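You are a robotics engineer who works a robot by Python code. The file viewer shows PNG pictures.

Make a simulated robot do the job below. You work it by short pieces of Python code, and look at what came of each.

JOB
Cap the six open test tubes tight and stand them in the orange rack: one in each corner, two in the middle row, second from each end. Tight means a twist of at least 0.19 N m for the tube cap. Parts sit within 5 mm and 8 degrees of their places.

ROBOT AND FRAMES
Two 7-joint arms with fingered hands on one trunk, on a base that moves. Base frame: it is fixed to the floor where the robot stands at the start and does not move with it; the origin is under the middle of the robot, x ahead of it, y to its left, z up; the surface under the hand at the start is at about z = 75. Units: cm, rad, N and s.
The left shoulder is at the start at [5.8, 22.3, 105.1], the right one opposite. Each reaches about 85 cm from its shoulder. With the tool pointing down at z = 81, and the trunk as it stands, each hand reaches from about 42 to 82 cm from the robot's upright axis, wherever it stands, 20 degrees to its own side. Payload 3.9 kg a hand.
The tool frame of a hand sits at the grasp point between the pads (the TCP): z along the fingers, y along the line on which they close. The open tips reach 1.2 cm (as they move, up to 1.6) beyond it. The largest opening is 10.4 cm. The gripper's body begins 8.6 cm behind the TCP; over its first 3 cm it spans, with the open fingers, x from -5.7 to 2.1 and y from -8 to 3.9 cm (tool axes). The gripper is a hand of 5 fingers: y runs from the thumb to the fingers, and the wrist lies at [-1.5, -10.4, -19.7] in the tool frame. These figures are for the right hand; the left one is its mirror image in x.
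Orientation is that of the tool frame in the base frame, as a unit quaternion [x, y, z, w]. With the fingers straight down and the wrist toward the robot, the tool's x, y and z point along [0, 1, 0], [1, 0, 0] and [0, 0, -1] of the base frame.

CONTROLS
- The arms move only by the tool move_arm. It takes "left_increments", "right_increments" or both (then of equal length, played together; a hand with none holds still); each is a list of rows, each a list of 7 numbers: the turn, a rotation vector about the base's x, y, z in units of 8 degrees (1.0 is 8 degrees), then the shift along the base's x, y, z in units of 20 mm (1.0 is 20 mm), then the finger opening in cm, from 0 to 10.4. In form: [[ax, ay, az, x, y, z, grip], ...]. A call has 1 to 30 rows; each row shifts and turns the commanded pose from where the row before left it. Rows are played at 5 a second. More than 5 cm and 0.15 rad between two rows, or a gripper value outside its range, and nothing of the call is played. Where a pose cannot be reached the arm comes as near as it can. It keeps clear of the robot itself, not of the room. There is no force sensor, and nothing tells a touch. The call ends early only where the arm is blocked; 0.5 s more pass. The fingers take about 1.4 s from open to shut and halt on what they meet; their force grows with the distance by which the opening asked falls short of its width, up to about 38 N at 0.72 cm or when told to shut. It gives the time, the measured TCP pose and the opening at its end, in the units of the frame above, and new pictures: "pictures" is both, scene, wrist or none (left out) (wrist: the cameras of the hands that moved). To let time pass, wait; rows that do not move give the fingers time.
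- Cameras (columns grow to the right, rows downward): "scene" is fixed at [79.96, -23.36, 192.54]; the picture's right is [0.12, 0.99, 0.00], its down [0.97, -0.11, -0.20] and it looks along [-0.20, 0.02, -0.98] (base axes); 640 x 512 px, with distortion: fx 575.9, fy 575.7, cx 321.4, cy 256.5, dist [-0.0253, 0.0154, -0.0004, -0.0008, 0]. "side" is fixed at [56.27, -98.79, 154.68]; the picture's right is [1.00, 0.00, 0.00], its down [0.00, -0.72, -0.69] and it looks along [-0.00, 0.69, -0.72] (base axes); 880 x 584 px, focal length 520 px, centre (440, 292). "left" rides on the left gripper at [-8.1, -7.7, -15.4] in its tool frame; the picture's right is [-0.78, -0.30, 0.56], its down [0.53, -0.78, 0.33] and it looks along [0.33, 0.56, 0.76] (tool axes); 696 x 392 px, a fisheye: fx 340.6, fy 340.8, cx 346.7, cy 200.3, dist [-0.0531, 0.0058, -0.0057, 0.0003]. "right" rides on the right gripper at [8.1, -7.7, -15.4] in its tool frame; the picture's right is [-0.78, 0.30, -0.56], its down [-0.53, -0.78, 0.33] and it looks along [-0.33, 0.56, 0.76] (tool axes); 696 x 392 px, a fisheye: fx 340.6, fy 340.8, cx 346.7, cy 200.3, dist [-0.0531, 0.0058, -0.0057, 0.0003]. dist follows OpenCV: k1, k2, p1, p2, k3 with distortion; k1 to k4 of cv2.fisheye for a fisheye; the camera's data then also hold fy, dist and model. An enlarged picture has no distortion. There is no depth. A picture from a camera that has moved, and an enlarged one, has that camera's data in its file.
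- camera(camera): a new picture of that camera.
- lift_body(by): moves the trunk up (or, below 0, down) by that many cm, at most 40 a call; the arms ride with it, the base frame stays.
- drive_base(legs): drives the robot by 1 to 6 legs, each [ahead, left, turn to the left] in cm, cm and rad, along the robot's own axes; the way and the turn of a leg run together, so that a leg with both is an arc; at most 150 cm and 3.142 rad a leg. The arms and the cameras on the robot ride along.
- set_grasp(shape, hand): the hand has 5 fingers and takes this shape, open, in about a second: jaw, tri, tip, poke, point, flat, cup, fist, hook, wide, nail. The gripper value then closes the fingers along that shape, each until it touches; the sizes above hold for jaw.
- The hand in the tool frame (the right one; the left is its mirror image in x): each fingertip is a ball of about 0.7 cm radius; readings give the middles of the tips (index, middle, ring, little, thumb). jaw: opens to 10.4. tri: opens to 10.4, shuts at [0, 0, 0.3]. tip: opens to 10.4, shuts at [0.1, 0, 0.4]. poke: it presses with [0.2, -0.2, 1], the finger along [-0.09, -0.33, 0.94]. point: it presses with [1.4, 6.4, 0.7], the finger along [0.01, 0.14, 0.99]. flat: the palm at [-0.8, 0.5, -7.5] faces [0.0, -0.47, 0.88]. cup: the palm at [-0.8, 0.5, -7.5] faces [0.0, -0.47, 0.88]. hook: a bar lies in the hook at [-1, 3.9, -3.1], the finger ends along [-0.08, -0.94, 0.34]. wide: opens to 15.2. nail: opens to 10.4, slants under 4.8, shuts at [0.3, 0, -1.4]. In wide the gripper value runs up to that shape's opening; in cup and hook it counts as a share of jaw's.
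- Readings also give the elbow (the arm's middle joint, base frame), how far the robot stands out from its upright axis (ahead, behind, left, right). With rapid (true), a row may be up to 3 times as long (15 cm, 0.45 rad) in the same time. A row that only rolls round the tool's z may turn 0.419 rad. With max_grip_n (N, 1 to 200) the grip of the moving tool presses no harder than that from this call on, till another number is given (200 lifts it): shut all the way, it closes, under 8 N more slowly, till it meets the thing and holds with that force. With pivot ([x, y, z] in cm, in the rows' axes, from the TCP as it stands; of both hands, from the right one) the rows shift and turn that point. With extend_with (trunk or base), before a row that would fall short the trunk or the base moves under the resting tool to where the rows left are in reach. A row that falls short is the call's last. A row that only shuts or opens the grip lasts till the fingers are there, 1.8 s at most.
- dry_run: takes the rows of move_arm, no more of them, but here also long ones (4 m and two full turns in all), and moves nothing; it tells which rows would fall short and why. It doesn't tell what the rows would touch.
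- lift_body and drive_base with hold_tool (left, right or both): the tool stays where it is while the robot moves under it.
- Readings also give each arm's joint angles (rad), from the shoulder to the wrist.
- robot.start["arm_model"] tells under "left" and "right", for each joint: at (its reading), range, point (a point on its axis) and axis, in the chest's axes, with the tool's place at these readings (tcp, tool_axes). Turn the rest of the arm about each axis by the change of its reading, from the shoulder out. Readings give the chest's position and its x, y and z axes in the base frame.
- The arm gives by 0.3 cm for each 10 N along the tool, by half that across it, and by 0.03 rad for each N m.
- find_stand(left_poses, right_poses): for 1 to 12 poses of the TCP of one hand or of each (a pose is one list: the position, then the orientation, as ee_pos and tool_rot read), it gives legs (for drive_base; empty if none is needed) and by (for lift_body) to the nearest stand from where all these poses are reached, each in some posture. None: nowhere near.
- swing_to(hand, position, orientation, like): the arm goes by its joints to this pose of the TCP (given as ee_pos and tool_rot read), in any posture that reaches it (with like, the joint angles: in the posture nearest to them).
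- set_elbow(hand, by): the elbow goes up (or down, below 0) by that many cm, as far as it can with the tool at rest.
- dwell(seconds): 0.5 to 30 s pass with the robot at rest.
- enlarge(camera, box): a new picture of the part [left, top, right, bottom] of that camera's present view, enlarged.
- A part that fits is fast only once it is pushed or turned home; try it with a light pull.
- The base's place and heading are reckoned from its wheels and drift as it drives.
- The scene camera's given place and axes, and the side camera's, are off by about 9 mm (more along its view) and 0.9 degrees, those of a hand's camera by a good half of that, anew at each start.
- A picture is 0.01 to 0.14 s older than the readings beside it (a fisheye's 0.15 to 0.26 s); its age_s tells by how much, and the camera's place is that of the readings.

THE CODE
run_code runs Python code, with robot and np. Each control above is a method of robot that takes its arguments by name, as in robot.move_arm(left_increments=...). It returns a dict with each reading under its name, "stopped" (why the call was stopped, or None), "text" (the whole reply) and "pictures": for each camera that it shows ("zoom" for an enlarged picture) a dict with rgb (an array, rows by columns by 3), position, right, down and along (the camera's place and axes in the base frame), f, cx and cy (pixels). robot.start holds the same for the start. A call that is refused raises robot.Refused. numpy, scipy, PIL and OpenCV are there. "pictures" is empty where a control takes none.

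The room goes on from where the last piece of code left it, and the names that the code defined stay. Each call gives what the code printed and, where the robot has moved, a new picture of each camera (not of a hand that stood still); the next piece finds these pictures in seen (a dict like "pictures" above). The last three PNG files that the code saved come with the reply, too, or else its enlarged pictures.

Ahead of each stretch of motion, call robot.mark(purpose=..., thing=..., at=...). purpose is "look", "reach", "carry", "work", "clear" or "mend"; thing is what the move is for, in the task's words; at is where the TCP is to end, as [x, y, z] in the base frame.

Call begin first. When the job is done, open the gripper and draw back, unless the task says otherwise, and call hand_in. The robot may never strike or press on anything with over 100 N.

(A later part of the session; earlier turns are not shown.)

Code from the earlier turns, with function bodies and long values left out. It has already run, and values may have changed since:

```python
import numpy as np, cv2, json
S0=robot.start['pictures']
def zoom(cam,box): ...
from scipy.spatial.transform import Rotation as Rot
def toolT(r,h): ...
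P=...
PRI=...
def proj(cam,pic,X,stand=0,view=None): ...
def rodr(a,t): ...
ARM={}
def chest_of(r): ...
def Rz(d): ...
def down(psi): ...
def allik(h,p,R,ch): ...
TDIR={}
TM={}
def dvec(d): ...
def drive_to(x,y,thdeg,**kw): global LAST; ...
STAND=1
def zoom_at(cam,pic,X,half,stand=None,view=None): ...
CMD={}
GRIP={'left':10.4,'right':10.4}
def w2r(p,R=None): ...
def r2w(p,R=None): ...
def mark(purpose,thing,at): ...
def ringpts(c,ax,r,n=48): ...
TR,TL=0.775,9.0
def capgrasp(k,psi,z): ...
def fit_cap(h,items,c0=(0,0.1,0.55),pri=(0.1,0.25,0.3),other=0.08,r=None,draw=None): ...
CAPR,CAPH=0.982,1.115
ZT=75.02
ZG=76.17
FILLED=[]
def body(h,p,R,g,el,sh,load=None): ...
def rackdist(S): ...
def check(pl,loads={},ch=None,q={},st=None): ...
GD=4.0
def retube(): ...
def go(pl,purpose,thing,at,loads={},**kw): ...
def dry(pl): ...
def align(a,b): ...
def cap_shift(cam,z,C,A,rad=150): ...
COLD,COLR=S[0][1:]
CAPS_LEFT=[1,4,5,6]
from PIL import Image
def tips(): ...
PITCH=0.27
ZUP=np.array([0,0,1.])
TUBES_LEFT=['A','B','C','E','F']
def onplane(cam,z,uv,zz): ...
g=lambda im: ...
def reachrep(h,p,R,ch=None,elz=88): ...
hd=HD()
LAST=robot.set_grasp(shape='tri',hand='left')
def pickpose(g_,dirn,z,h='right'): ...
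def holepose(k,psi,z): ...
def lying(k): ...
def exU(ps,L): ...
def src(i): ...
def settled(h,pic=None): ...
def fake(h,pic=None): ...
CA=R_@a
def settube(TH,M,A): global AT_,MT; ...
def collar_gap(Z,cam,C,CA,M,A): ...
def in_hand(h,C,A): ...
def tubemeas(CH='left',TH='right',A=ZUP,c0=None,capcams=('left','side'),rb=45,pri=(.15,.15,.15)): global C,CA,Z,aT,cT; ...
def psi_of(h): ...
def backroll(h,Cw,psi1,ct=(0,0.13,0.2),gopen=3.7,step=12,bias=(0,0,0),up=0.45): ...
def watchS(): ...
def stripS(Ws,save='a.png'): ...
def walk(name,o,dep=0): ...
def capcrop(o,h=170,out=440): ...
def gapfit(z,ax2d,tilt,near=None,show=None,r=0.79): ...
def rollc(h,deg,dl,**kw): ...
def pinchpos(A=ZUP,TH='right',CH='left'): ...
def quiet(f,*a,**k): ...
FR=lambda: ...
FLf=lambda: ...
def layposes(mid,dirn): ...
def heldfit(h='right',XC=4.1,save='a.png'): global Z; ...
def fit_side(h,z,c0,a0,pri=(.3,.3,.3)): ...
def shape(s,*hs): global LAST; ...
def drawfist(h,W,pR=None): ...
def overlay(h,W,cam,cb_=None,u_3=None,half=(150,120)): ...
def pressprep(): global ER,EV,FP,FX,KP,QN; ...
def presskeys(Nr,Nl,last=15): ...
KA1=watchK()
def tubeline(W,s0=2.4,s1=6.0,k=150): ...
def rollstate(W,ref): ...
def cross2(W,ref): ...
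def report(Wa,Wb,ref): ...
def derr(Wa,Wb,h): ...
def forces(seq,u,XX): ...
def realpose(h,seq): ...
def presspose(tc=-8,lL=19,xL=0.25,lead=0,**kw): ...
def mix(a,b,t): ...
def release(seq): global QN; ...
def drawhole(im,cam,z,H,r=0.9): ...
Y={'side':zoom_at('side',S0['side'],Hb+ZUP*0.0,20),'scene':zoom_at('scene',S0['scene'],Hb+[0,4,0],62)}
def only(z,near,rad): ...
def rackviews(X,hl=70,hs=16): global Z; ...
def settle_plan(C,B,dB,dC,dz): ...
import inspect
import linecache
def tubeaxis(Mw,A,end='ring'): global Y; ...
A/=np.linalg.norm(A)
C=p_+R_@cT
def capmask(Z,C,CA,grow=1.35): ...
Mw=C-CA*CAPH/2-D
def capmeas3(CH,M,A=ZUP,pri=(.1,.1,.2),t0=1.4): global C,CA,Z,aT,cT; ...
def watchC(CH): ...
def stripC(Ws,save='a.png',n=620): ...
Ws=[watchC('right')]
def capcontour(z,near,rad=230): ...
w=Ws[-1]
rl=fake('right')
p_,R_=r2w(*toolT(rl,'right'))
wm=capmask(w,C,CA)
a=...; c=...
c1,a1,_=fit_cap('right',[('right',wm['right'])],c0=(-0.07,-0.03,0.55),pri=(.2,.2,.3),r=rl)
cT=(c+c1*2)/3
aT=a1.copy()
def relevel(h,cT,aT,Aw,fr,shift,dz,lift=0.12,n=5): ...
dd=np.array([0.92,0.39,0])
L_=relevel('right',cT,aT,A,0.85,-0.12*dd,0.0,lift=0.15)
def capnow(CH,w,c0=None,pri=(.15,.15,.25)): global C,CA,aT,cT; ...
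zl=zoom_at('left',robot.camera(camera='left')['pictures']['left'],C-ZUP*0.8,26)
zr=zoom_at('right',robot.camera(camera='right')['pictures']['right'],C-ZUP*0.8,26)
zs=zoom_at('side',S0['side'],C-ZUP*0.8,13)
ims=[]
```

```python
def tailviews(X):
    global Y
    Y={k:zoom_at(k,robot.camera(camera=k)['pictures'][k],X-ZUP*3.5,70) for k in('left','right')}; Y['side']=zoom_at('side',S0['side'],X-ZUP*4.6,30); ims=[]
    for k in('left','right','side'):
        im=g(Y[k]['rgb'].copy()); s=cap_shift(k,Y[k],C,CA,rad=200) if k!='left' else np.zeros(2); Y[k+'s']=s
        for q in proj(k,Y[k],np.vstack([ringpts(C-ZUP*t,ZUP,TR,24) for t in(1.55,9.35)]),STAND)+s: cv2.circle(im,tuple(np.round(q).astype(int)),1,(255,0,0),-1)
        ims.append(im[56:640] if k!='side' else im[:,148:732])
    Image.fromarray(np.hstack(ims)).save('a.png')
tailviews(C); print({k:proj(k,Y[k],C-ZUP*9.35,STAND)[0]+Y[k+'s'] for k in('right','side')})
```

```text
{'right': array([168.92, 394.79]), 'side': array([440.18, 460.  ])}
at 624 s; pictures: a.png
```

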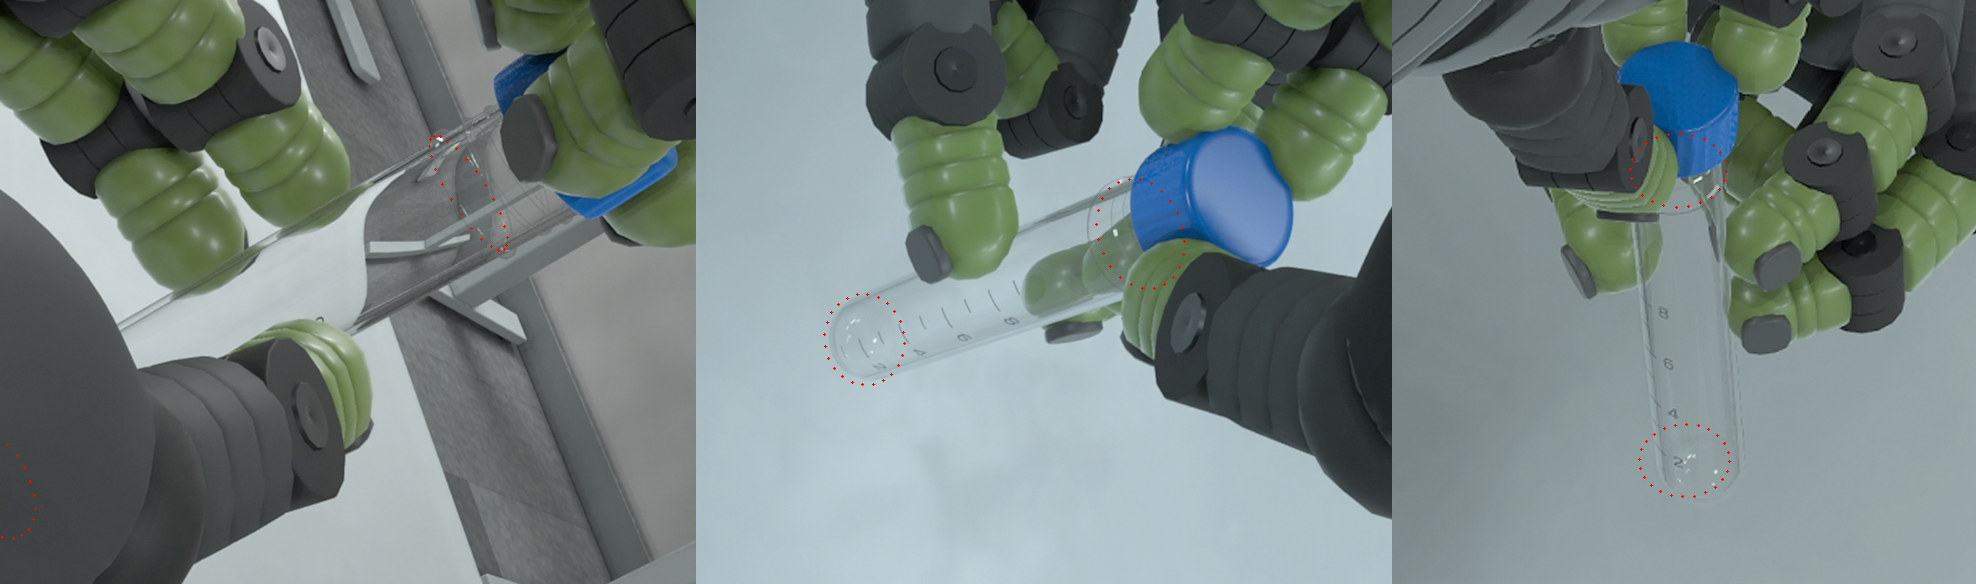

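```python
def rollw(h,deg,ax,cT,step=7.5,ease=1,adv=0.0,dl=(0,0,0),start=None,k=2):
    p,R=start or CMD[h]; c=p+R@cT; n=int(np.ceil(abs(deg)/step))+ease; v=np.minimum(np.minimum(np.arange(1,n+1),np.arange(n,0,-1))/(ease+1),1); s=np.r_[0,np.cumsum(v)/v.sum()]; out=[]
    for t in s:
        Q=rodr(ax,np.radians(-deg*t)); out.append((c+Q@(p-c)-ax*adv*t+np.array(dl)*min(1,k*t),Q@R,GRIP[h]))
    return out
AX=CMD['right'][1]@aT; AX=AX*0.5+A*0.5; AX/=np.linalg.norm(AX); print(np.degrees(AX[:2]))
b1=rollw('right',-78,AX,cT,dl=(0,0.12,0.2),step=8)
f1=rollw('right',215,AX,cT,start=b1[-1][:2],adv=0.3)
Bs=check({'right':b1+f1}); d=dry({'right':b1+f1[1:]})
```

```text
[-1.43 -0.72]
right: arm-table 29.6 hand-table 17.0 rack 37.1(row 40) joint margin 0.07(j6) maxdq 0.28 ikerr 0.000 end q [ 1.78  0.14 -1.77  1.77  1.22 -1.93  2.37] elbow [ 37. -61. 118.]
left-right clearance [2.1 2.2 2.3 2.4 2.5 2.5 2.4 2.4 2.3 2.3 2.2 2.2 2.2 2.2 2.3 2.3 2.3 2.4 2.4 2.5 2.4 2.4 2.3 2.2 2.2 2.2 2.1 2.1 2.2 2.2 2.1 2.1 2.  2.  1.9 1.9 1.9 1.9 1.9 2.  2.  2.  2. ]
rows 41 | every row is in reach
at 624 s; pictures: scene, side
```

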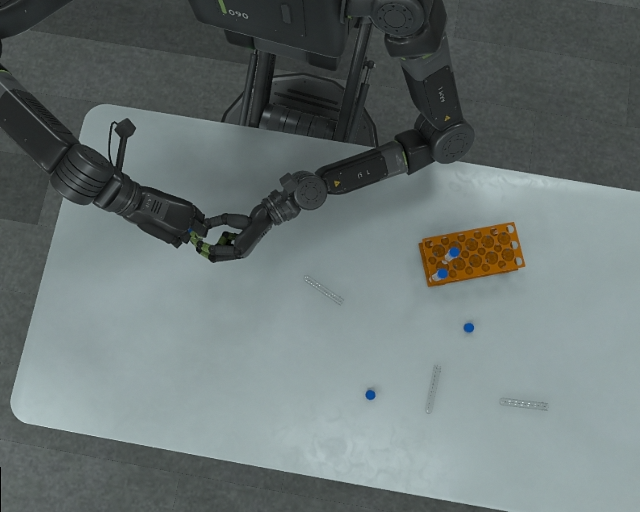

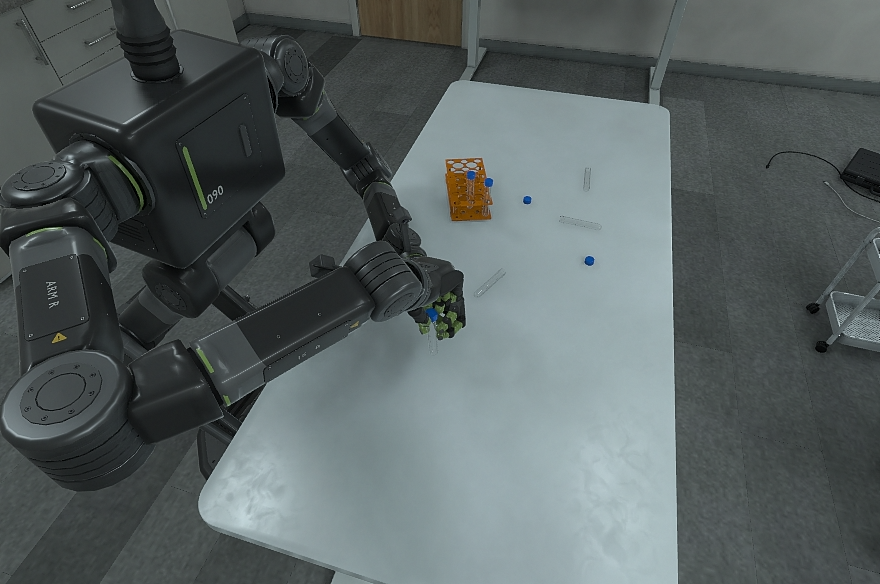

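```python
pl={'right':rollw('right',40,AX,cT,dl=(0.02,0.06,0),adv=0.03)}
r=go(pl,'work','tube cap',pl['right'][-1][0]); tips()
def gauge(CH,ds=(1.12,1.55),save='a.png'):
    w={k:zoom_at(k,robot.camera(camera=k)['pictures'][k],C-ZUP*0.9,34) for k in('left','right')}; w['side']=zoom_at('side',S0['side'],C-ZUP*0.9,16); capnow(CH,w); ims=[]
    for cam in('left','right','side'):
        z=w[cam]; im=g(z['rgb'].copy())
        try: s=cap_shift(cam,capmask(w,C,CA,1.5)[cam],C,CA,rad=300)
        except Exception: s=np.zeros(2)
        for X,r_,col in((C-CA*CAPH/2,CAPR,(255,255,0)),(C-CA*ds[0],0.855,(255,0,0)),(C-CA*ds[1],0.855,(0,255,0))):
            for q in proj(cam,z,ringpts(X,CA,r_,36),STAND)+s: cv2.circle(im,tuple(np.round(q).astype(int)),1,col,-1)
        ims.append(cv2.resize(im,(650,650)) if cam!='side' else cv2.resize(im[:,148:732],(650,650)))
    Image.fromarray(np.hstack(ims)).save(save)
    for h in('left','right'):
        p,R=settled(h); pc,Rc=r2w(*CMD[h]); print(h,p-pc,Rot.from_matrix(R@Rc.T).as_rotvec())
    return w
w=gauge('right')
```

```text
rows 7 | every row is in reach
right t=626.0 pos [ 53.89 -45.04  93.18] err [-0.06 -0.02 -0.07] rot err [ 0.01 -0.   -0.  ] grip 1.08
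left w 0.00 [[-0.73, 0.54, 0.39], [0.8, 0.38, 0.35], [0.08, -0.34, 0.16]]
right w 1.08 [[0.94, 1.23, 0.39], [-0.98, 1.32, 0.48], [0.07, -1.49, 0.23]]
cap centre [-0.17  0.    0.69] +- [0.01 0.01 0.03] tilt deg (x,y) [3.  1.6] +- [0.8 1.5] shifts [-0.  0.] cost 251.9
cap [ 54.2  -45.35  92.5 ] axis deg [-7.6  4.2] rim above mouth -0.82 rim lateral [-0.04 -0.24]
left [-0.4   0.11  0.14] [ 0.  0. -0.]
right [-0.15 -0.19 -0.08] [ 0.01 -0.   -0.  ]
at 626 s; pictures: scene, right, left, side, a.png
```

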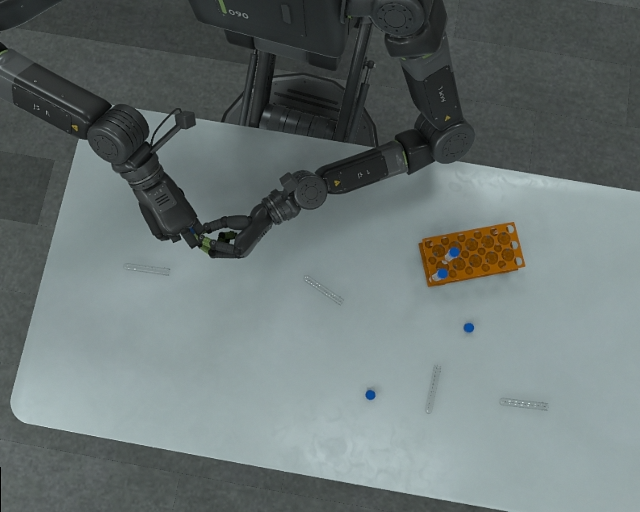

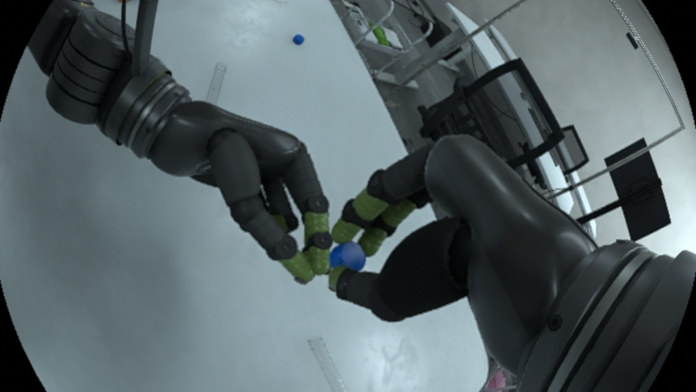

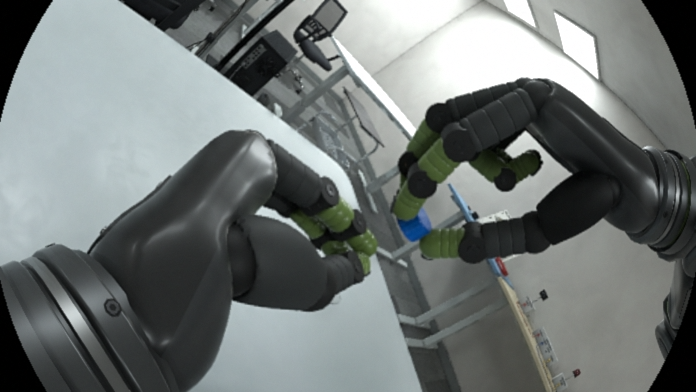

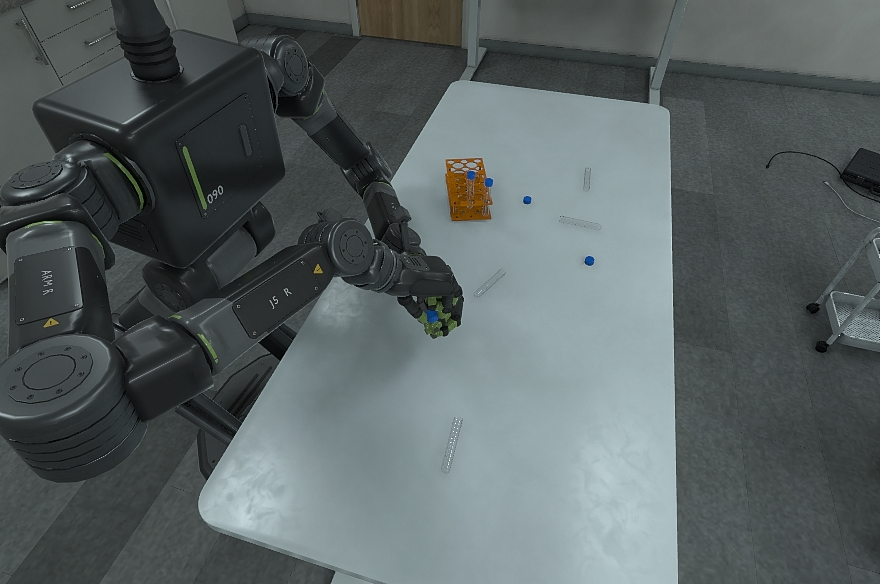

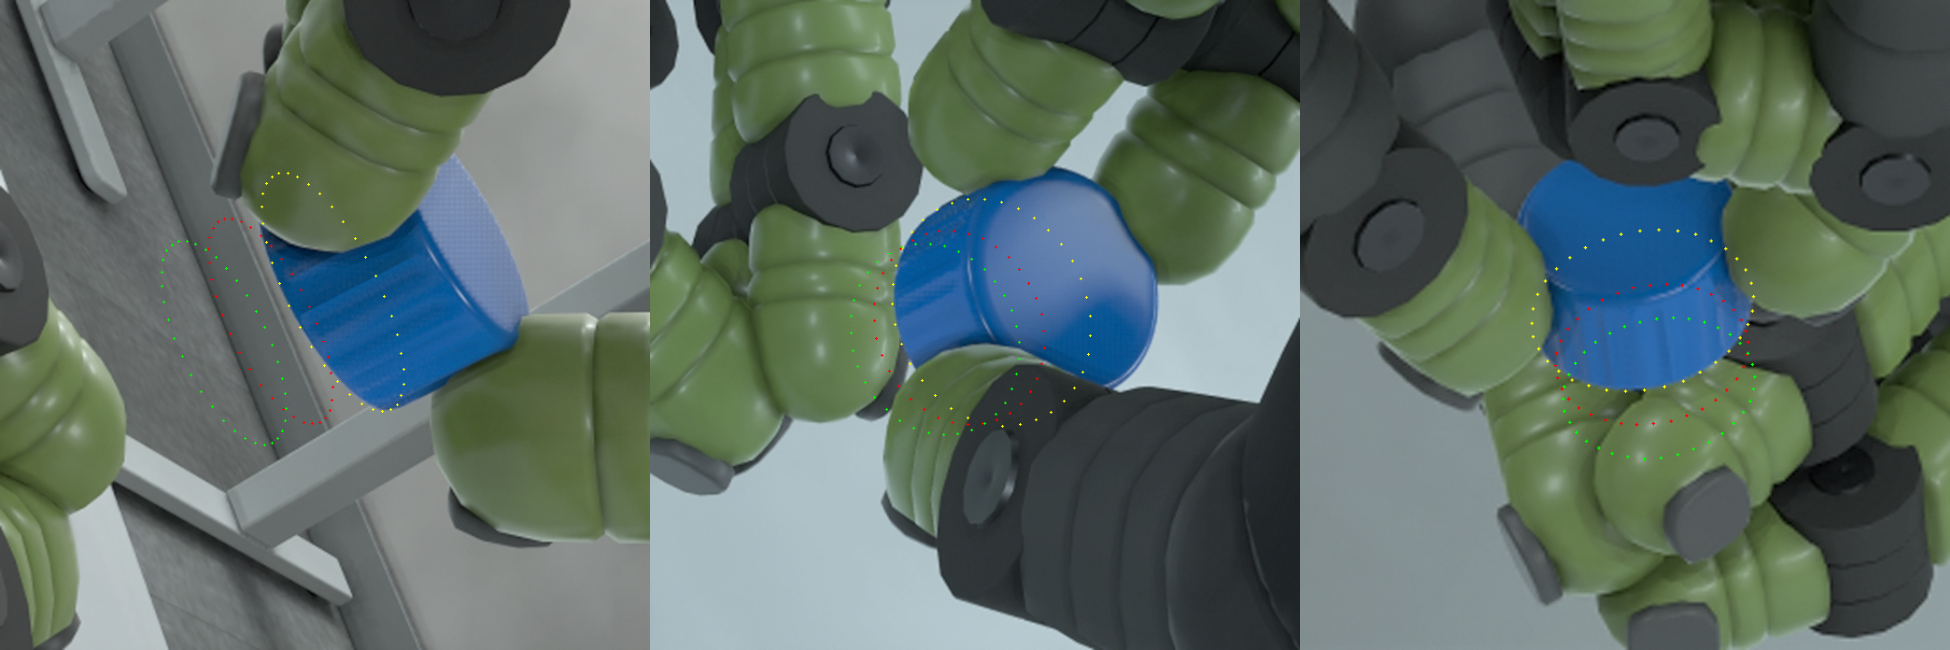

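```python
ks=sorted(int(k[4:]) for k in linecache.cache if k.startswith('code'))
import re
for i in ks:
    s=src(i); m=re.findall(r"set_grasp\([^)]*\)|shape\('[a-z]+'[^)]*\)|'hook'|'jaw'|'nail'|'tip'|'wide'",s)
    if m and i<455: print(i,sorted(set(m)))
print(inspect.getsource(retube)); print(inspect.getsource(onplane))
z1=zoom('scene',[108,238,188,302]); z2=zoom('side',[398,408,508,481])
Image.fromarray(np.hstack([g(z1['rgb']),g(z2['rgb'])[36:548]])).save('a.png')
```

```text
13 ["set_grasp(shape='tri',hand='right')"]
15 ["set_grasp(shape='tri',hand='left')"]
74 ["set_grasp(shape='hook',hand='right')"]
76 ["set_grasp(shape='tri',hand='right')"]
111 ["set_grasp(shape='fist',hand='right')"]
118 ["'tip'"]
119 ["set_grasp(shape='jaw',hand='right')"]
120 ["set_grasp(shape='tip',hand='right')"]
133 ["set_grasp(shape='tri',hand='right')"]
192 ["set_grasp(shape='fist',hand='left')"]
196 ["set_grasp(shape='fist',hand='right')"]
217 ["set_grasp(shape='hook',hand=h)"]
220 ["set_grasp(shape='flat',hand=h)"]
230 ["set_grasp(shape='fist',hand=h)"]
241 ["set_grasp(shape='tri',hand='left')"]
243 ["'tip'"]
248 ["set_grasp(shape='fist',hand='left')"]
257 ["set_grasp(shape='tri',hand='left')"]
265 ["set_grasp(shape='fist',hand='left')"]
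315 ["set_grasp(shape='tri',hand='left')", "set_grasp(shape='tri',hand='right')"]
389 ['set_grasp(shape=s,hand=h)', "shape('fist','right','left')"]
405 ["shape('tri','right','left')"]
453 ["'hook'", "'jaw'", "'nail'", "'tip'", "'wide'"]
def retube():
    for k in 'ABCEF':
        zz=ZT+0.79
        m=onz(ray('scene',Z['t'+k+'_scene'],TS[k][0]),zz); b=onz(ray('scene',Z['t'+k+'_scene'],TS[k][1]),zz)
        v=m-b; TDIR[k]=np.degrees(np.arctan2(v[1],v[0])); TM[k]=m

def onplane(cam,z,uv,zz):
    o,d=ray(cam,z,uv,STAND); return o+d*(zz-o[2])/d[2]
at 626 s; pictures: a.png
```

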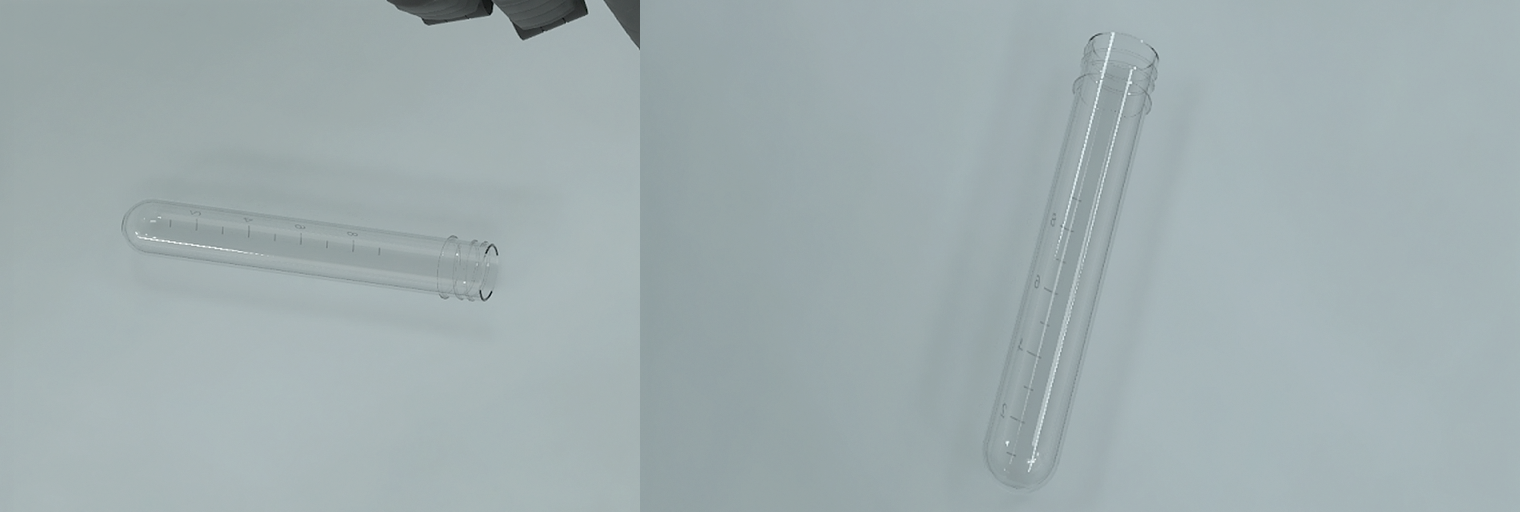

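```python
m=onplane('scene',z1,(489,273),ZT+0.83); b=onplane('scene',z1,(149,226),ZT+0.78); m2=onplane('side',z2,(1124-640,57+36),ZT+0.83); b2=onplane('side',z2,(1021-640,455+36),ZT+0.78)
print(m,b,m2,b2,np.linalg.norm(m-b),np.linalg.norm(m2-b2)); v=(m+m2-b-b2); TM['C']=(m+m2)/2; TDIR['C']=np.degrees(np.arctan2(v[1],v[0])); TUBES_LEFT.append('C'); print(TM['C'],TDIR['C'],TUBES_LEFT,CAPS_LEFT)
ch=chest_of(LAST)
for k in 'BCEF':
    for h in('left','right'):
        pg,Rg=pickpose(TM[k]-GD*dvec(TDIR[k]),TDIR[k],76.2,h); print(k,h,pg,reachrep(h,pg,Rg))
for k in (5,6):
    for psi in(-15,-45,-75): pc,Rc=capgrasp(k,psi,ZG); print('cap',k,psi,reachrep('left',w2r(pc),Rc))
for k in 'adef':
    for psi in(-100,-130): print('hole',k,psi,reachrep('left',*holepose(k,psi,85)))
zr=zoom_at('right',robot.camera(camera='right')['pictures']['right'],C,34); zl=zoom_at('left',robot.camera(camera='left')['pictures']['left'],C,34); zs=zoom_at('side',S0['side'],C,16)
wm=capmask({'left':zl,'right':zr,'side':zs},C,CA,1.5); c,a,ims=fit_cap('right',[(k,wm[k]) for k in wm],c0=(-0.15,0,0.65),pri=(.2,.2,.2),other=0.2,r=fake('right')); Image.fromarray(np.hstack([g(i) for i in ims])).save('a.png')
```

```text
[ 58.49 -53.66  75.85] [ 56.26 -62.5   75.8 ] [ 58.47 -53.84  75.85] [ 56.29 -62.48  75.8 ] 9.118338631524727 8.907420839853847
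[ 58.48 -53.75  75.85] 75.85930480959809 ['B', 'E', 'F', 'C'] [5, 6]
B left [ 65.89 -21.31  76.2 ]  [00 m 0.18 q [ 1.46  0.4  -1.88  1.04  1.83 -1.79 -2.82] el [ 58.  -6. 108.]] [01 m 0.34 q [ 1.58  0.35 -2.15  1.04 -1.1   1.66  0.27] el [ 58.  -8. 111.]]
B right [ 66.12 -21.51  76.2 ] 
C left [ 57.07 -57.62  76.2 ] none
C right [ 57.36 -57.69  76.2 ]  [00 m 0.77 q [ 0.72  0.57 -0.89  1.74  0.42 -1.23  0.74] el [ 19. -68.  92.]] [01 m 0.34 q [ 1.63  0.6  -2.16  1.74 -2.52  0.8  -1.57] el [ 27. -73. 113.]]
E left [87.23 -2.22 76.2 ] none
E right [87.33 -1.94 76.2 ] none
F left [93.04 16.23 76.2 ] none
F right [93.34 16.16 76.2 ] none
cap 5 -15  [00 m 1.06 q [ 0.97  0.71 -0.9   1.1   0.77 -0.91  0.47] el [53.  6. 99.]] [01 m 0.65 q [ 1.43  0.78 -1.83  1.1  -2.01  0.61 -2.36] el [ 56.   6. 108.]]
cap 5 -45  [00 m 0.84 q [ 0.86  0.46 -0.17  0.87  0.8  -1.13 -0.62] el [52. -1. 95.]] [01 m 0.49 q [ 0.86  0.46 -0.17  0.87 -2.34  1.13  2.52] el [52. -1. 95.]]
cap 5 -75 none
cap 6 -15  [00 m 0.97 q [ 0.07  0.92  0.13  1.55  0.88 -1.02  0.04] el [37. 18. 94.]] [01 m 0.46 q [1.54 0.06 2.05 1.55 2.38 1.17 1.31] el [ 57. -14. 110.]] [10 m 0.20 q [-0.95  2.06  0.03  1.55 -0.05 -0.09  2.22] el [ 50.  16. 120.]] [11 m 0.20 q [-0.95  2.12 -0.03  1.55  2.55  0.11 -0.31] el [ 51.  15. 121.]]
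cap 6 -45  [00 m 1.17 q [ 0.28  1.21 -0.35  1.31  1.67 -0.84 -0.71] el [ 41.  21. 102.]] [01 m 0.76 q [ 1.3   1.38 -1.76  1.31 -0.92  0.53  2.24] el [ 45.  22. 111.]] [10 m 0.09 q [-1.06  2.14 -0.01  1.31 -2.49 -0.46 -1.96] el [ 51.  14. 120.]] [11 m 0.09 q [-1.06  2.14 -0.01  1.31  0.65  0.46  1.18] el [ 51.  14. 120.]]
cap 6 -75  [00 m 0.82 q [ 0.71  1.15 -0.72  0.97  1.96 -1.18 -1.42] el [ 46.  18. 103.]] [01 m 0.93 q [ 0.96  1.21 -1.19  0.97 -0.92  1.07  1.65] el [ 47.  19. 106.]]
hole a -100  [00 m 0.66 q [-0.4   1.3   0.38  1.86  1.92 -1.32 -1.26] el [ 36.  25. 106.]] [01 m 0.66 q [-0.4   1.3   0.38  1.86 -1.22  1.32  1.88] el [ 36.  25. 106.]] [10 m 0.66 q [ 1.29  1.64 -1.54  1.86  2.18 -1.06 -1.4 ] el [ 38.  25. 114.]] [11 m 0.66 q [ 1.29  1.64 -1.54  1.86 -0.97  1.06  1.74] el [ 38.  25. 114.]]
hole a -130  [00 m 0.58 q [ 1.1   1.48 -1.27  1.71  2.14 -1.42 -1.76] el [ 42.  23. 112.]] [01 m 0.58 q [ 1.1   1.48 -1.27  1.71 -1.    1.42  1.38] el [ 42.  23. 112.]] [10 m 0.46 q [-0.67  1.82  0.26  1.71  2.4  -1.21 -1.94] el [ 44.  21. 119.]] [11 m 0.55 q [-0.6   1.95  0.08  1.71 -0.59  1.13  1.08] el [ 46.  20. 122.]]
hole d -100  [00 m 0.44 q [-0.58  1.3   0.63  1.44  2.   -1.56 -1.65] el [ 35.  26. 107.]] [01 m 0.44 q [-0.58  1.3   0.63  1.44 -1.14  1.56  1.49] el [ 35.  26. 107.]] [10 m 0.59 q [ 1.61  1.7  -1.84  1.44  2.27 -1.36 -1.78] el [ 36.  26. 113.]] [11 m 0.79 q [ 0.23  1.78 -0.75  1.44 -0.56  1.2   1.17] el [ 38.  25. 119.]]
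hole d -130  [00 m 0.37 q [ 1.3   1.55 -1.52  1.33  2.18 -1.64 -2.16] el [ 41.  24. 113.]] [01 m 0.40 q [ 1.91  0.44  2.16  1.33  0.92  1.61 -0.23] el [ 57.  -1. 121.]] [10 m 0.48 q [-0.49  1.73  0.06  1.33  2.38 -1.51 -2.27] el [ 42.  23. 117.]] [11 m 0.61 q [-0.54  1.93 -0.18  1.33 -0.47  1.38  0.69] el [ 45.  20. 122.]]
hole e -100  [00 m 0.34 q [-0.72  1.18  0.85  1.48  1.94 -1.66 -1.69] el [ 31.  26. 105.]] [01 m 0.45 q [ 2.04  0.6   2.11  1.48  1.06  1.53 -0.01] el [ 56.   4. 123.]] [10 m 0.61 q [ 1.6   1.81 -1.84  1.48  2.26 -1.4  -1.84] el [ 32.  27. 114.]] [11 m 0.74 q [ 0.66  1.83 -1.19  1.48 -0.59  1.24  1.11] el [ 35.  26. 120.]]
hole e -130  [00 m 0.29 q [ 1.78  0.43  1.99  1.4  -2.09 -1.71  2.71] el [ 58.  -2. 117.]] [01 m 0.44 q [ 1.94  0.5   2.12  1.4   0.87  1.57 -0.33] el [ 57.   1. 121.]] [10 m 0.48 q [ 0.3   1.72 -0.74  1.4   2.34 -1.52 -2.32] el [ 39.  25. 118.]] [11 m 0.63 q [-0.23  1.9  -0.5   1.4  -0.51  1.38  0.64] el [ 42.  22. 123.]]
hole f -100  [00 m 0.49 q [-0.48  1.5   0.33  1.18  2.22 -1.51 -1.87] el [ 39.  25. 111.]] [01 m 0.49 q [-0.48  1.5   0.33  1.18 -0.92  1.51  1.27] el [ 39.  25. 111.]] [10 m 0.49 q [ 0.54  1.6  -0.83  1.18  2.37 -1.44 -1.94] el [ 39.  25. 114.]] [11 m 0.70 q [-0.39  1.82 -0.28  1.18 -0.37  1.3   0.99] el [ 42.  23. 120.]]
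hole f -130  [00 m 0.29 q [ 1.68  1.43 -1.97  1.04  2.24 -1.71 -2.33] el [ 44.  22. 113.]] [01 m 0.33 q [ 1.88  0.6   2.24  1.04  0.84  1.68 -0.1 ] el [ 57.   4. 119.]] [10 m 0.26 q [-0.87  1.88  0.2   1.04  2.6  -1.56 -2.5 ] el [ 46.  20. 118.]] [11 m 0.31 q [-0.84  1.96  0.02  1.04 -0.39  1.52  0.56] el [ 47.  19. 120.]]
cap centre [-0.09 -0.12  0.49] +- [0.02 0.02 0.03] tilt deg (x,y) [-6.7  4.5] +- [0.2 0.3] shifts [-0.25 -0.07 -0.   -0.    0.1   0.  ] cost 582.3
at 626 s; pictures: a.png
```

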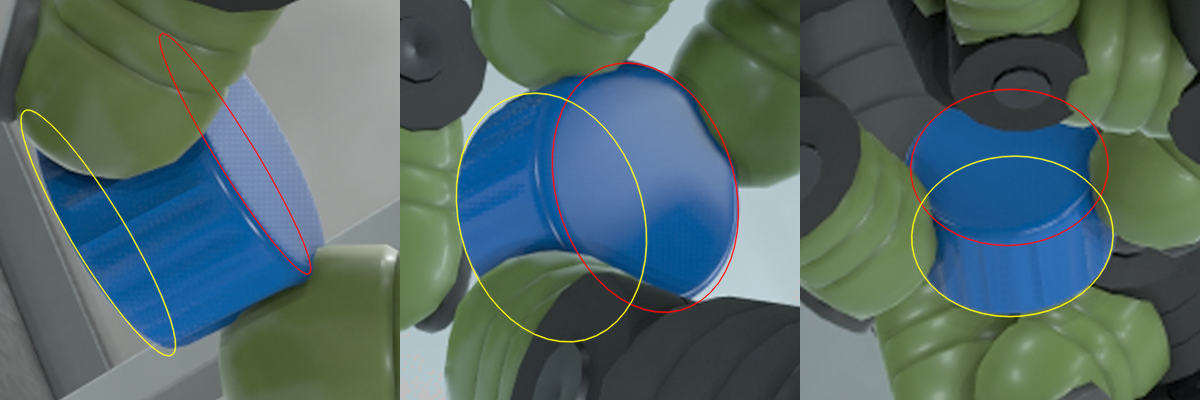

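```python
x0,y0,t0=LAST['robot x, y, heading']; ch0=chest_of(LAST)
def chat(x,y,deg):
    Q=Rz(deg-np.degrees(t0)); return np.array([x,y,0])+Q@(ch0[0]-[x0,y0,0]),Q@ch0[1]
def mar(h,p,R,ch,elz=90,j=0):
    o=allik(h,p,R,ch)
    if o is None: return -9
    Q,m,el=o; return np.where(el[:,2]>elz,m[0,j],-9).max()
te=np.array([0.272,0.962])
for s in (8,12,16,20,24):
    for deg in(-28,-22,-15,-8):
        x,y=np.array([x0,y0])+te*s; c_=chat(x,y,deg); o=[]
        for k,h in(('E','left'),('B','right'),('B','left'),('C','right'),('F','left')): o.append('%s%s %.2f'%(k,h[0],mar(h,*pickpose(TM[k]-GD*dvec(TDIR[k]),TDIR[k],76.2,h),c_,88)))
        for k in(5,6): o.append('c%d %.2f'%(k,max(mar('left',w2r(capgrasp(k,ps,ZG)[0]),down(ps),c_) for ps in(deg+10,deg-15))))
        for k in 'adef': o.append('%s %.2f'%(k,mar('left',*holepose(k,-100,85),c_,95)))
        el=np.array([x,y,0])+Rz(deg)@[10.8,36.3,85.2]; wr=np.array([x,y,0])+Rz(deg)@[31,13,87]; S=np.c_[np.linspace(el,wr,8),np.linspace(6,4,8)]
        print(s,deg,' '.join(o),'arm-rack %.1f'%rackdist(S))
```

```text
8 -28 El -9.00 Br 0.05 Bl 0.29 Cr 0.89 Fl -9.00 c5 1.16 c6 0.89 a 0.43 d 0.44 e 0.32 f 0.44 arm-rack 8.4
8 -22 El -9.00 Br 0.17 Bl 0.21 Cr 0.79 Fl -9.00 c5 1.05 c6 0.92 a 0.49 d 0.57 e 0.41 f 0.57 arm-rack 9.2
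8 -15 El -9.00 Br 0.32 Bl 0.09 Cr 0.69 Fl -9.00 c5 0.86 c6 0.96 a 0.57 d 0.71 e 0.62 f 0.66 arm-rack 9.6
8 -8 El -9.00 Br 0.42 Bl -9.00 Cr 0.60 Fl -9.00 c5 0.63 c6 1.02 a 0.67 d 0.70 e 0.70 f 0.65 arm-rack 9.4
12 -28 El -9.00 Br 0.18 Bl 0.29 Cr 0.93 Fl -9.00 c5 1.13 c6 0.81 a 0.36 d 0.49 e 0.38 f 0.45 arm-rack 7.1
12 -22 El -9.00 Br 0.30 Bl 0.21 Cr 0.83 Fl -9.00 c5 1.02 c6 0.83 a 0.43 d 0.62 e 0.47 f 0.64 arm-rack 7.5
12 -15 El -9.00 Br 0.42 Bl 0.02 Cr 0.73 Fl -9.00 c5 0.80 c6 0.88 a 0.51 d 0.74 e 0.67 f 0.70 arm-rack 7.5
12 -8 El -9.00 Br 0.50 Bl -9.00 Cr 0.64 Fl -9.00 c5 0.56 c6 0.95 a 0.61 d 0.78 e 0.74 f 0.69 arm-rack 7.1
16 -28 El -9.00 Br 0.31 Bl 0.28 Cr 0.99 Fl -9.00 c5 1.12 c6 0.73 a 0.31 d 0.52 e 0.44 f 0.51 arm-rack 5.9
16 -22 El -9.00 Br 0.42 Bl 0.17 Cr 0.89 Fl -9.00 c5 0.95 c6 0.77 a 0.38 d 0.57 e 0.50 f 0.71 arm-rack 6.1
16 -15 El -9.00 Br 0.50 Bl -9.00 Cr 0.78 Fl -9.00 c5 0.72 c6 0.82 a 0.47 d 0.65 e 0.56 f 0.78 arm-rack 5.9
16 -8 El -9.00 Br 0.51 Bl -9.00 Cr 0.70 Fl -9.00 c5 0.47 c6 0.90 a 0.57 d 0.74 e 0.64 f 0.76 arm-rack 5.9
20 -28 El 0.33 Br 0.42 Bl 0.23 Cr 1.06 Fl -9.00 c5 1.04 c6 0.68 a 0.28 d 0.43 e 0.35 f 0.57 arm-rack 4.8
20 -22 El -9.00 Br 0.51 Bl -9.00 Cr 0.96 Fl -9.00 c5 0.86 c6 0.72 a 0.35 d 0.48 e 0.40 f 0.65 arm-rack 4.9
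20 -15 El -9.00 Br 0.56 Bl -9.00 Cr 0.86 Fl -9.00 c5 0.64 c6 0.78 a 0.44 d 0.56 e 0.46 f 0.73 arm-rack 4.7
20 -8 El -9.00 Br 0.51 Bl -9.00 Cr 0.77 Fl -9.00 c5 0.37 c6 0.86 a 0.54 d 0.65 e 0.55 f 0.81 arm-rack 5.0
24 -28 El 0.45 Br 0.52 Bl -9.00 Cr 1.15 Fl -9.00 c5 0.96 c6 0.63 a 0.26 d 0.35 e 0.26 f 0.50 arm-rack 3.9
24 -22 El -9.00 Br 0.59 Bl -9.00 Cr 1.05 Fl -9.00 c5 0.77 c6 0.68 a 0.34 d 0.41 e 0.31 f 0.56 arm-rack 4.0
24 -15 El -9.00 Br 0.58 Bl -9.00 Cr 0.94 Fl -9.00 c5 0.54 c6 0.75 a 0.43 d 0.49 e 0.38 f 0.64 arm-rack 3.6
24 -8 El -9.00 Br 0.53 Bl -9.00 Cr 0.86 Fl -9.00 c5 0.24 c6 0.84 a 0.54 d 0.59 e 0.47 f 0.74 arm-rack 4.2
at 626 s; pictures: none, as the robot has not moved
```

```python
rd=KA1['rd']; bx=rd['robot x, y, heading']; chk=chest_of(rd); SP={}
for h in('left','right'):
    p,R=toolT(rd,h); sh=chk[0]+chk[1]@ARM[h]['pt'][1]; b_,a_=body(h,p,R,0.0,np.array(rd[h+'_elbow']),sh); S=np.vstack([b_,a_]); S[:,:3]=(S[:,:3]-[bx[0],bx[1],0])@Rz(np.degrees(bx[2])); SP[h]=S
    print(h,'tcp',((p-[bx[0],bx[1],0])@Rz(np.degrees(bx[2]))).round(1),'elbow',((np.array(rd[h+'_elbow'])-[bx[0],bx[1],0])@Rz(np.degrees(bx[2]))).round(1)); print('  low parts',S[S[:,2]-S[:,3]<78.5][:,:2].min(0),S[S[:,2]-S[:,3]<78.5][:,:2].max(0))
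F0=list(FILLED); FILLED[:]=[0,1,2,3]
for s in (14,17,20,23):
    for deg in(-38,-33,-28):
        x,y=np.array([x0,y0])+te*s; c_=chat(x,y,deg); o=[]
        for k,h in(('E','left'),('B','right'),('C','right')): o.append('%s%s %.2f'%(k,h[0],mar(h,*pickpose(TM[k]-GD*dvec(TDIR[k]),TDIR[k],76.2,h),c_,88)))
        for k in 'adef': o.append('%s %.2f'%(k,max(mar('left',*holepose(k,ps,85),c_,95) for ps in(-100,-80,-120))))
        Sw={h:np.c_[SP[h][:,:3]@Rz(deg).T+[x,y,0],SP[h][:,3]] for h in SP}; dB={}
        for k in 'BC':
            m,b,u=lying(k); T=np.linspace(m,b,10); S=np.vstack(list(Sw.values())); dB[k]=(np.linalg.norm(S[:,None,:3]-T[None],axis=2)-S[:,None,3]-0.8).min().round(1)
        print(s,deg,' '.join(o),'press-rack %.1f'%rackdist(Sw['left']),dB)
FILLED[:]=F0
```

```text
left tcp [30.7 -0.3 74.5] elbow [23.7 39.8 95.8]
  low parts [29.65 -3.01] [36.63  8.35]
right tcp [35.7 -9.1 74.1] elbow [ 27.1 -34.7  95.3]
  low parts [ 34.23 -14.71] [43.05 -5.56]
14 -38 El 0.58 Br 0.05 Cr 0.97 a 0.35 d 0.42 e 0.41 f 0.41 press-rack 2.6 {'B': np.float64(5.2), 'C': np.float64(9.1)}
14 -33 El 0.37 Br 0.15 Cr 1.05 a 0.40 d 0.43 e 0.40 f 0.46 press-rack 1.8 {'B': np.float64(6.0), 'C': np.float64(7.0)}
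14 -28 El -9.00 Br 0.25 Cr 0.96 a 0.45 d 0.51 e 0.41 f 0.52 press-rack 0.6 {'B': np.float64(7.1), 'C': np.float64(5.7)}
17 -38 El 0.68 Br 0.14 Cr 1.00 a 0.31 d 0.39 e 0.42 f 0.44 press-rack 2.1 {'B': np.float64(5.8), 'C': np.float64(9.0)}
17 -33 El 0.51 Br 0.24 Cr 1.09 a 0.36 d 0.46 e 0.36 f 0.47 press-rack 0.8 {'B': np.float64(6.7), 'C': np.float64(7.0)}
17 -28 El -9.00 Br 0.34 Cr 1.00 a 0.42 d 0.54 e 0.43 f 0.55 press-rack -0.2 {'B': np.float64(7.9), 'C': np.float64(6.3)}
20 -38 El 0.72 Br 0.23 Cr 1.02 a 0.29 d 0.37 e 0.38 f 0.42 press-rack 1.3 {'B': np.float64(6.4), 'C': np.float64(8.9)}
20 -33 El 0.60 Br 0.33 Cr 1.15 a 0.34 d 0.46 e 0.36 f 0.48 press-rack 0.5 {'B': np.float64(7.5), 'C': np.float64(7.3)}
20 -28 El 0.33 Br 0.42 Cr 1.06 a 0.40 d 0.53 e 0.43 f 0.58 press-rack -0.6 {'B': np.float64(8.7), 'C': np.float64(7.5)}
23 -38 El 0.77 Br 0.31 Cr 1.04 a 0.27 d 0.39 e 0.31 f 0.43 press-rack 1.1 {'B': np.float64(7.2), 'C': np.float64(9.1)}
23 -33 El 0.66 Br 0.41 Cr 1.18 a 0.33 d 0.43 e 0.33 f 0.49 press-rack -0.2 {'B': np.float64(8.4), 'C': np.float64(8.3)}
23 -28 El 0.43 Br 0.50 Cr 1.12 a 0.39 d 0.47 e 0.37 f 0.63 press-rack -0.8 {'B': np.float64(7.1), 'C': np.float64(9.3)}
at 626 s; pictures: none, as the robot has not moved
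```

```python
ne=np.array([0.962,-0.272]); F0=list(FILLED); FILLED[:]=[0,1,2,3]
for s,f_w,deg in [(0,0,-22.4),(0,0,-50),(4,0,-44),(8,0,-42),(8,0,-46),(4,3,-40),(8,3,-37),(6,3,-42),(4,6,-35),(0,6,-40),(0,0,-8),(4,0,-12),(0,4,-12),(4,4,-18)]:
    x,y=np.array([x0,y0])+te*s+ne*f_w; c_=chat(x,y,deg); o=[]
    for k,h in(('E','left'),('B','right'),('C','right')): o.append('%s%s %.2f'%(k,h[0],mar(h,*pickpose(TM[k]-GD*dvec(TDIR[k]),TDIR[k],76.2,h),c_,88)))
    for k in 'adef': o.append('%s %.2f'%(k,max(mar('left',*holepose(k,ps,85),c_,95) for ps in(-100,-80,-120))))
    Sw={h:np.c_[SP[h][:,:3]@Rz(deg).T+[x,y,0],SP[h][:,3]] for h in SP}; dB={}
    for k in 'BC':
        m,b,u=lying(k); T=np.linspace(m,b,10); S=np.vstack(list(Sw.values())); dB[k]=float((np.linalg.norm(S[:,None,:3]-T[None],axis=2)-S[:,None,3]-0.8).min().round(1))
    el=np.array([x,y,0])+Rz(deg)@[10.8,36.3,85.2]; wr=np.array([x,y,0])+Rz(deg)@[31,13,87]; S=np.c_[np.linspace(el,wr,8),np.linspace(6,4,8)]
    print(s,f_w,deg,' '.join(o),'press-rack %.1f'%rackdist(Sw['left']),'upright-rack %.1f'%rackdist(S),dB)
FILLED[:]=F0
```

```text
0 0 -22.4 El -9.00 Br -0.14 Cr 0.77 a 0.68 d 0.53 e 0.42 f 0.53 press-rack 5.2 upright-rack 12.3 {'B': 5.8, 'C': 4.9}
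0 0 -50 El -9.00 Br -9.00 Cr 0.47 a 0.35 d 0.29 e 0.34 f 0.19 press-rack 12.2 upright-rack 6.9 {'B': 11.9, 'C': 9.3}
4 0 -44 El -9.00 Br -0.49 Cr 0.68 a 0.34 d 0.30 e 0.36 f 0.26 press-rack 5.9 upright-rack 4.2 {'B': 9.6, 'C': 14.0}
8 0 -42 El 0.38 Br -0.23 Cr 0.79 a 0.37 d 0.35 e 0.39 f 0.32 press-rack 3.7 upright-rack 4.0 {'B': 7.4, 'C': 12.2}
8 0 -46 El 0.51 Br -0.32 Cr 0.69 a 0.33 d 0.34 e 0.41 f 0.30 press-rack 4.8 upright-rack 2.3 {'B': 8.9, 'C': 15.1}
4 3 -40 El 0.47 Br -0.27 Cr 0.85 a 0.36 d 0.35 e 0.42 f 0.27 press-rack 4.9 upright-rack 2.5 {'B': 8.0, 'C': 9.8}
8 3 -37 El 0.60 Br -0.07 Cr 0.92 a 0.36 d 0.35 e 0.43 f 0.32 press-rack 3.6 upright-rack 2.5 {'B': 5.0, 'C': 7.1}
6 3 -42 El 0.58 Br -0.23 Cr 0.84 a 0.36 d 0.37 e 0.45 f 0.29 press-rack 5.0 upright-rack 1.3 {'B': 7.8, 'C': 10.4}
4 6 -35 El 0.58 Br -0.13 Cr 0.74 a 0.38 d 0.38 e 0.46 f 0.30 press-rack 4.1 upright-rack 1.7 {'B': 6.1, 'C': 5.2}
0 6 -40 El 0.51 Br -0.37 Cr 0.81 a 0.43 d 0.36 e 0.44 f 0.28 press-rack 7.9 upright-rack 2.3 {'B': 8.9, 'C': 7.6}
0 0 -8 El -9.00 Br 0.19 Cr 0.56 a 0.80 d 0.74 e 0.74 f 0.68 press-rack 4.4 upright-rack 13.8 {'B': 9.3, 'C': 5.7}
4 0 -12 El -9.00 Br 0.25 Cr 0.62 a 0.72 d 0.80 e 0.69 f 0.73 press-rack 2.2 upright-rack 11.0 {'B': 8.7, 'C': 5.7}
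0 4 -12 El -9.00 Br 0.13 Cr 0.47 a 0.69 d 0.67 e 0.55 f 0.69 press-rack 2.8 upright-rack 10.6 {'B': 5.4, 'C': 4.2}
4 4 -18 El -9.00 Br 0.15 Cr 0.56 a 0.58 d 0.55 e 0.46 f 0.58 press-rack 1.9 upright-rack 7.6 {'B': 4.8, 'C': 4.1}
at 626 s; pictures: none, as the robot has not moved
```

```python
x,y=np.array([x0,y0])+te*6+ne*2; print(x,y)
old={h:CMD[h] for h in CMD}; b_old=list(LAST['robot x, y, heading']); hd_old=hd
pg,Rg=pickpose(TM['E']-GD*dvec(TDIR['E']),TDIR['E'],76.2,'left')
mark('reach','test tube',pg); r=drive_to(x,y,-41); print(r['stopped'],r['robot x, y, heading']); tips()
print(P['stand1'],PRI['stand1'])
```

```text
17.566 -18.912000000000003
None [17.43, -19.31, -0.731]
left w 0.00 [[-0.73, 0.54, 0.39], [0.8, 0.38, 0.35], [0.08, -0.34, 0.16]]
right w 0.99 [[0.96, 1.09, 0.4], [-0.98, 1.32, 0.48], [0.07, -1.49, 0.23]]
[0.1  0.04 0.  ] (0, [1.5, 1.5, 0.02])
at 628 s; pictures: scene, right, left, side
```

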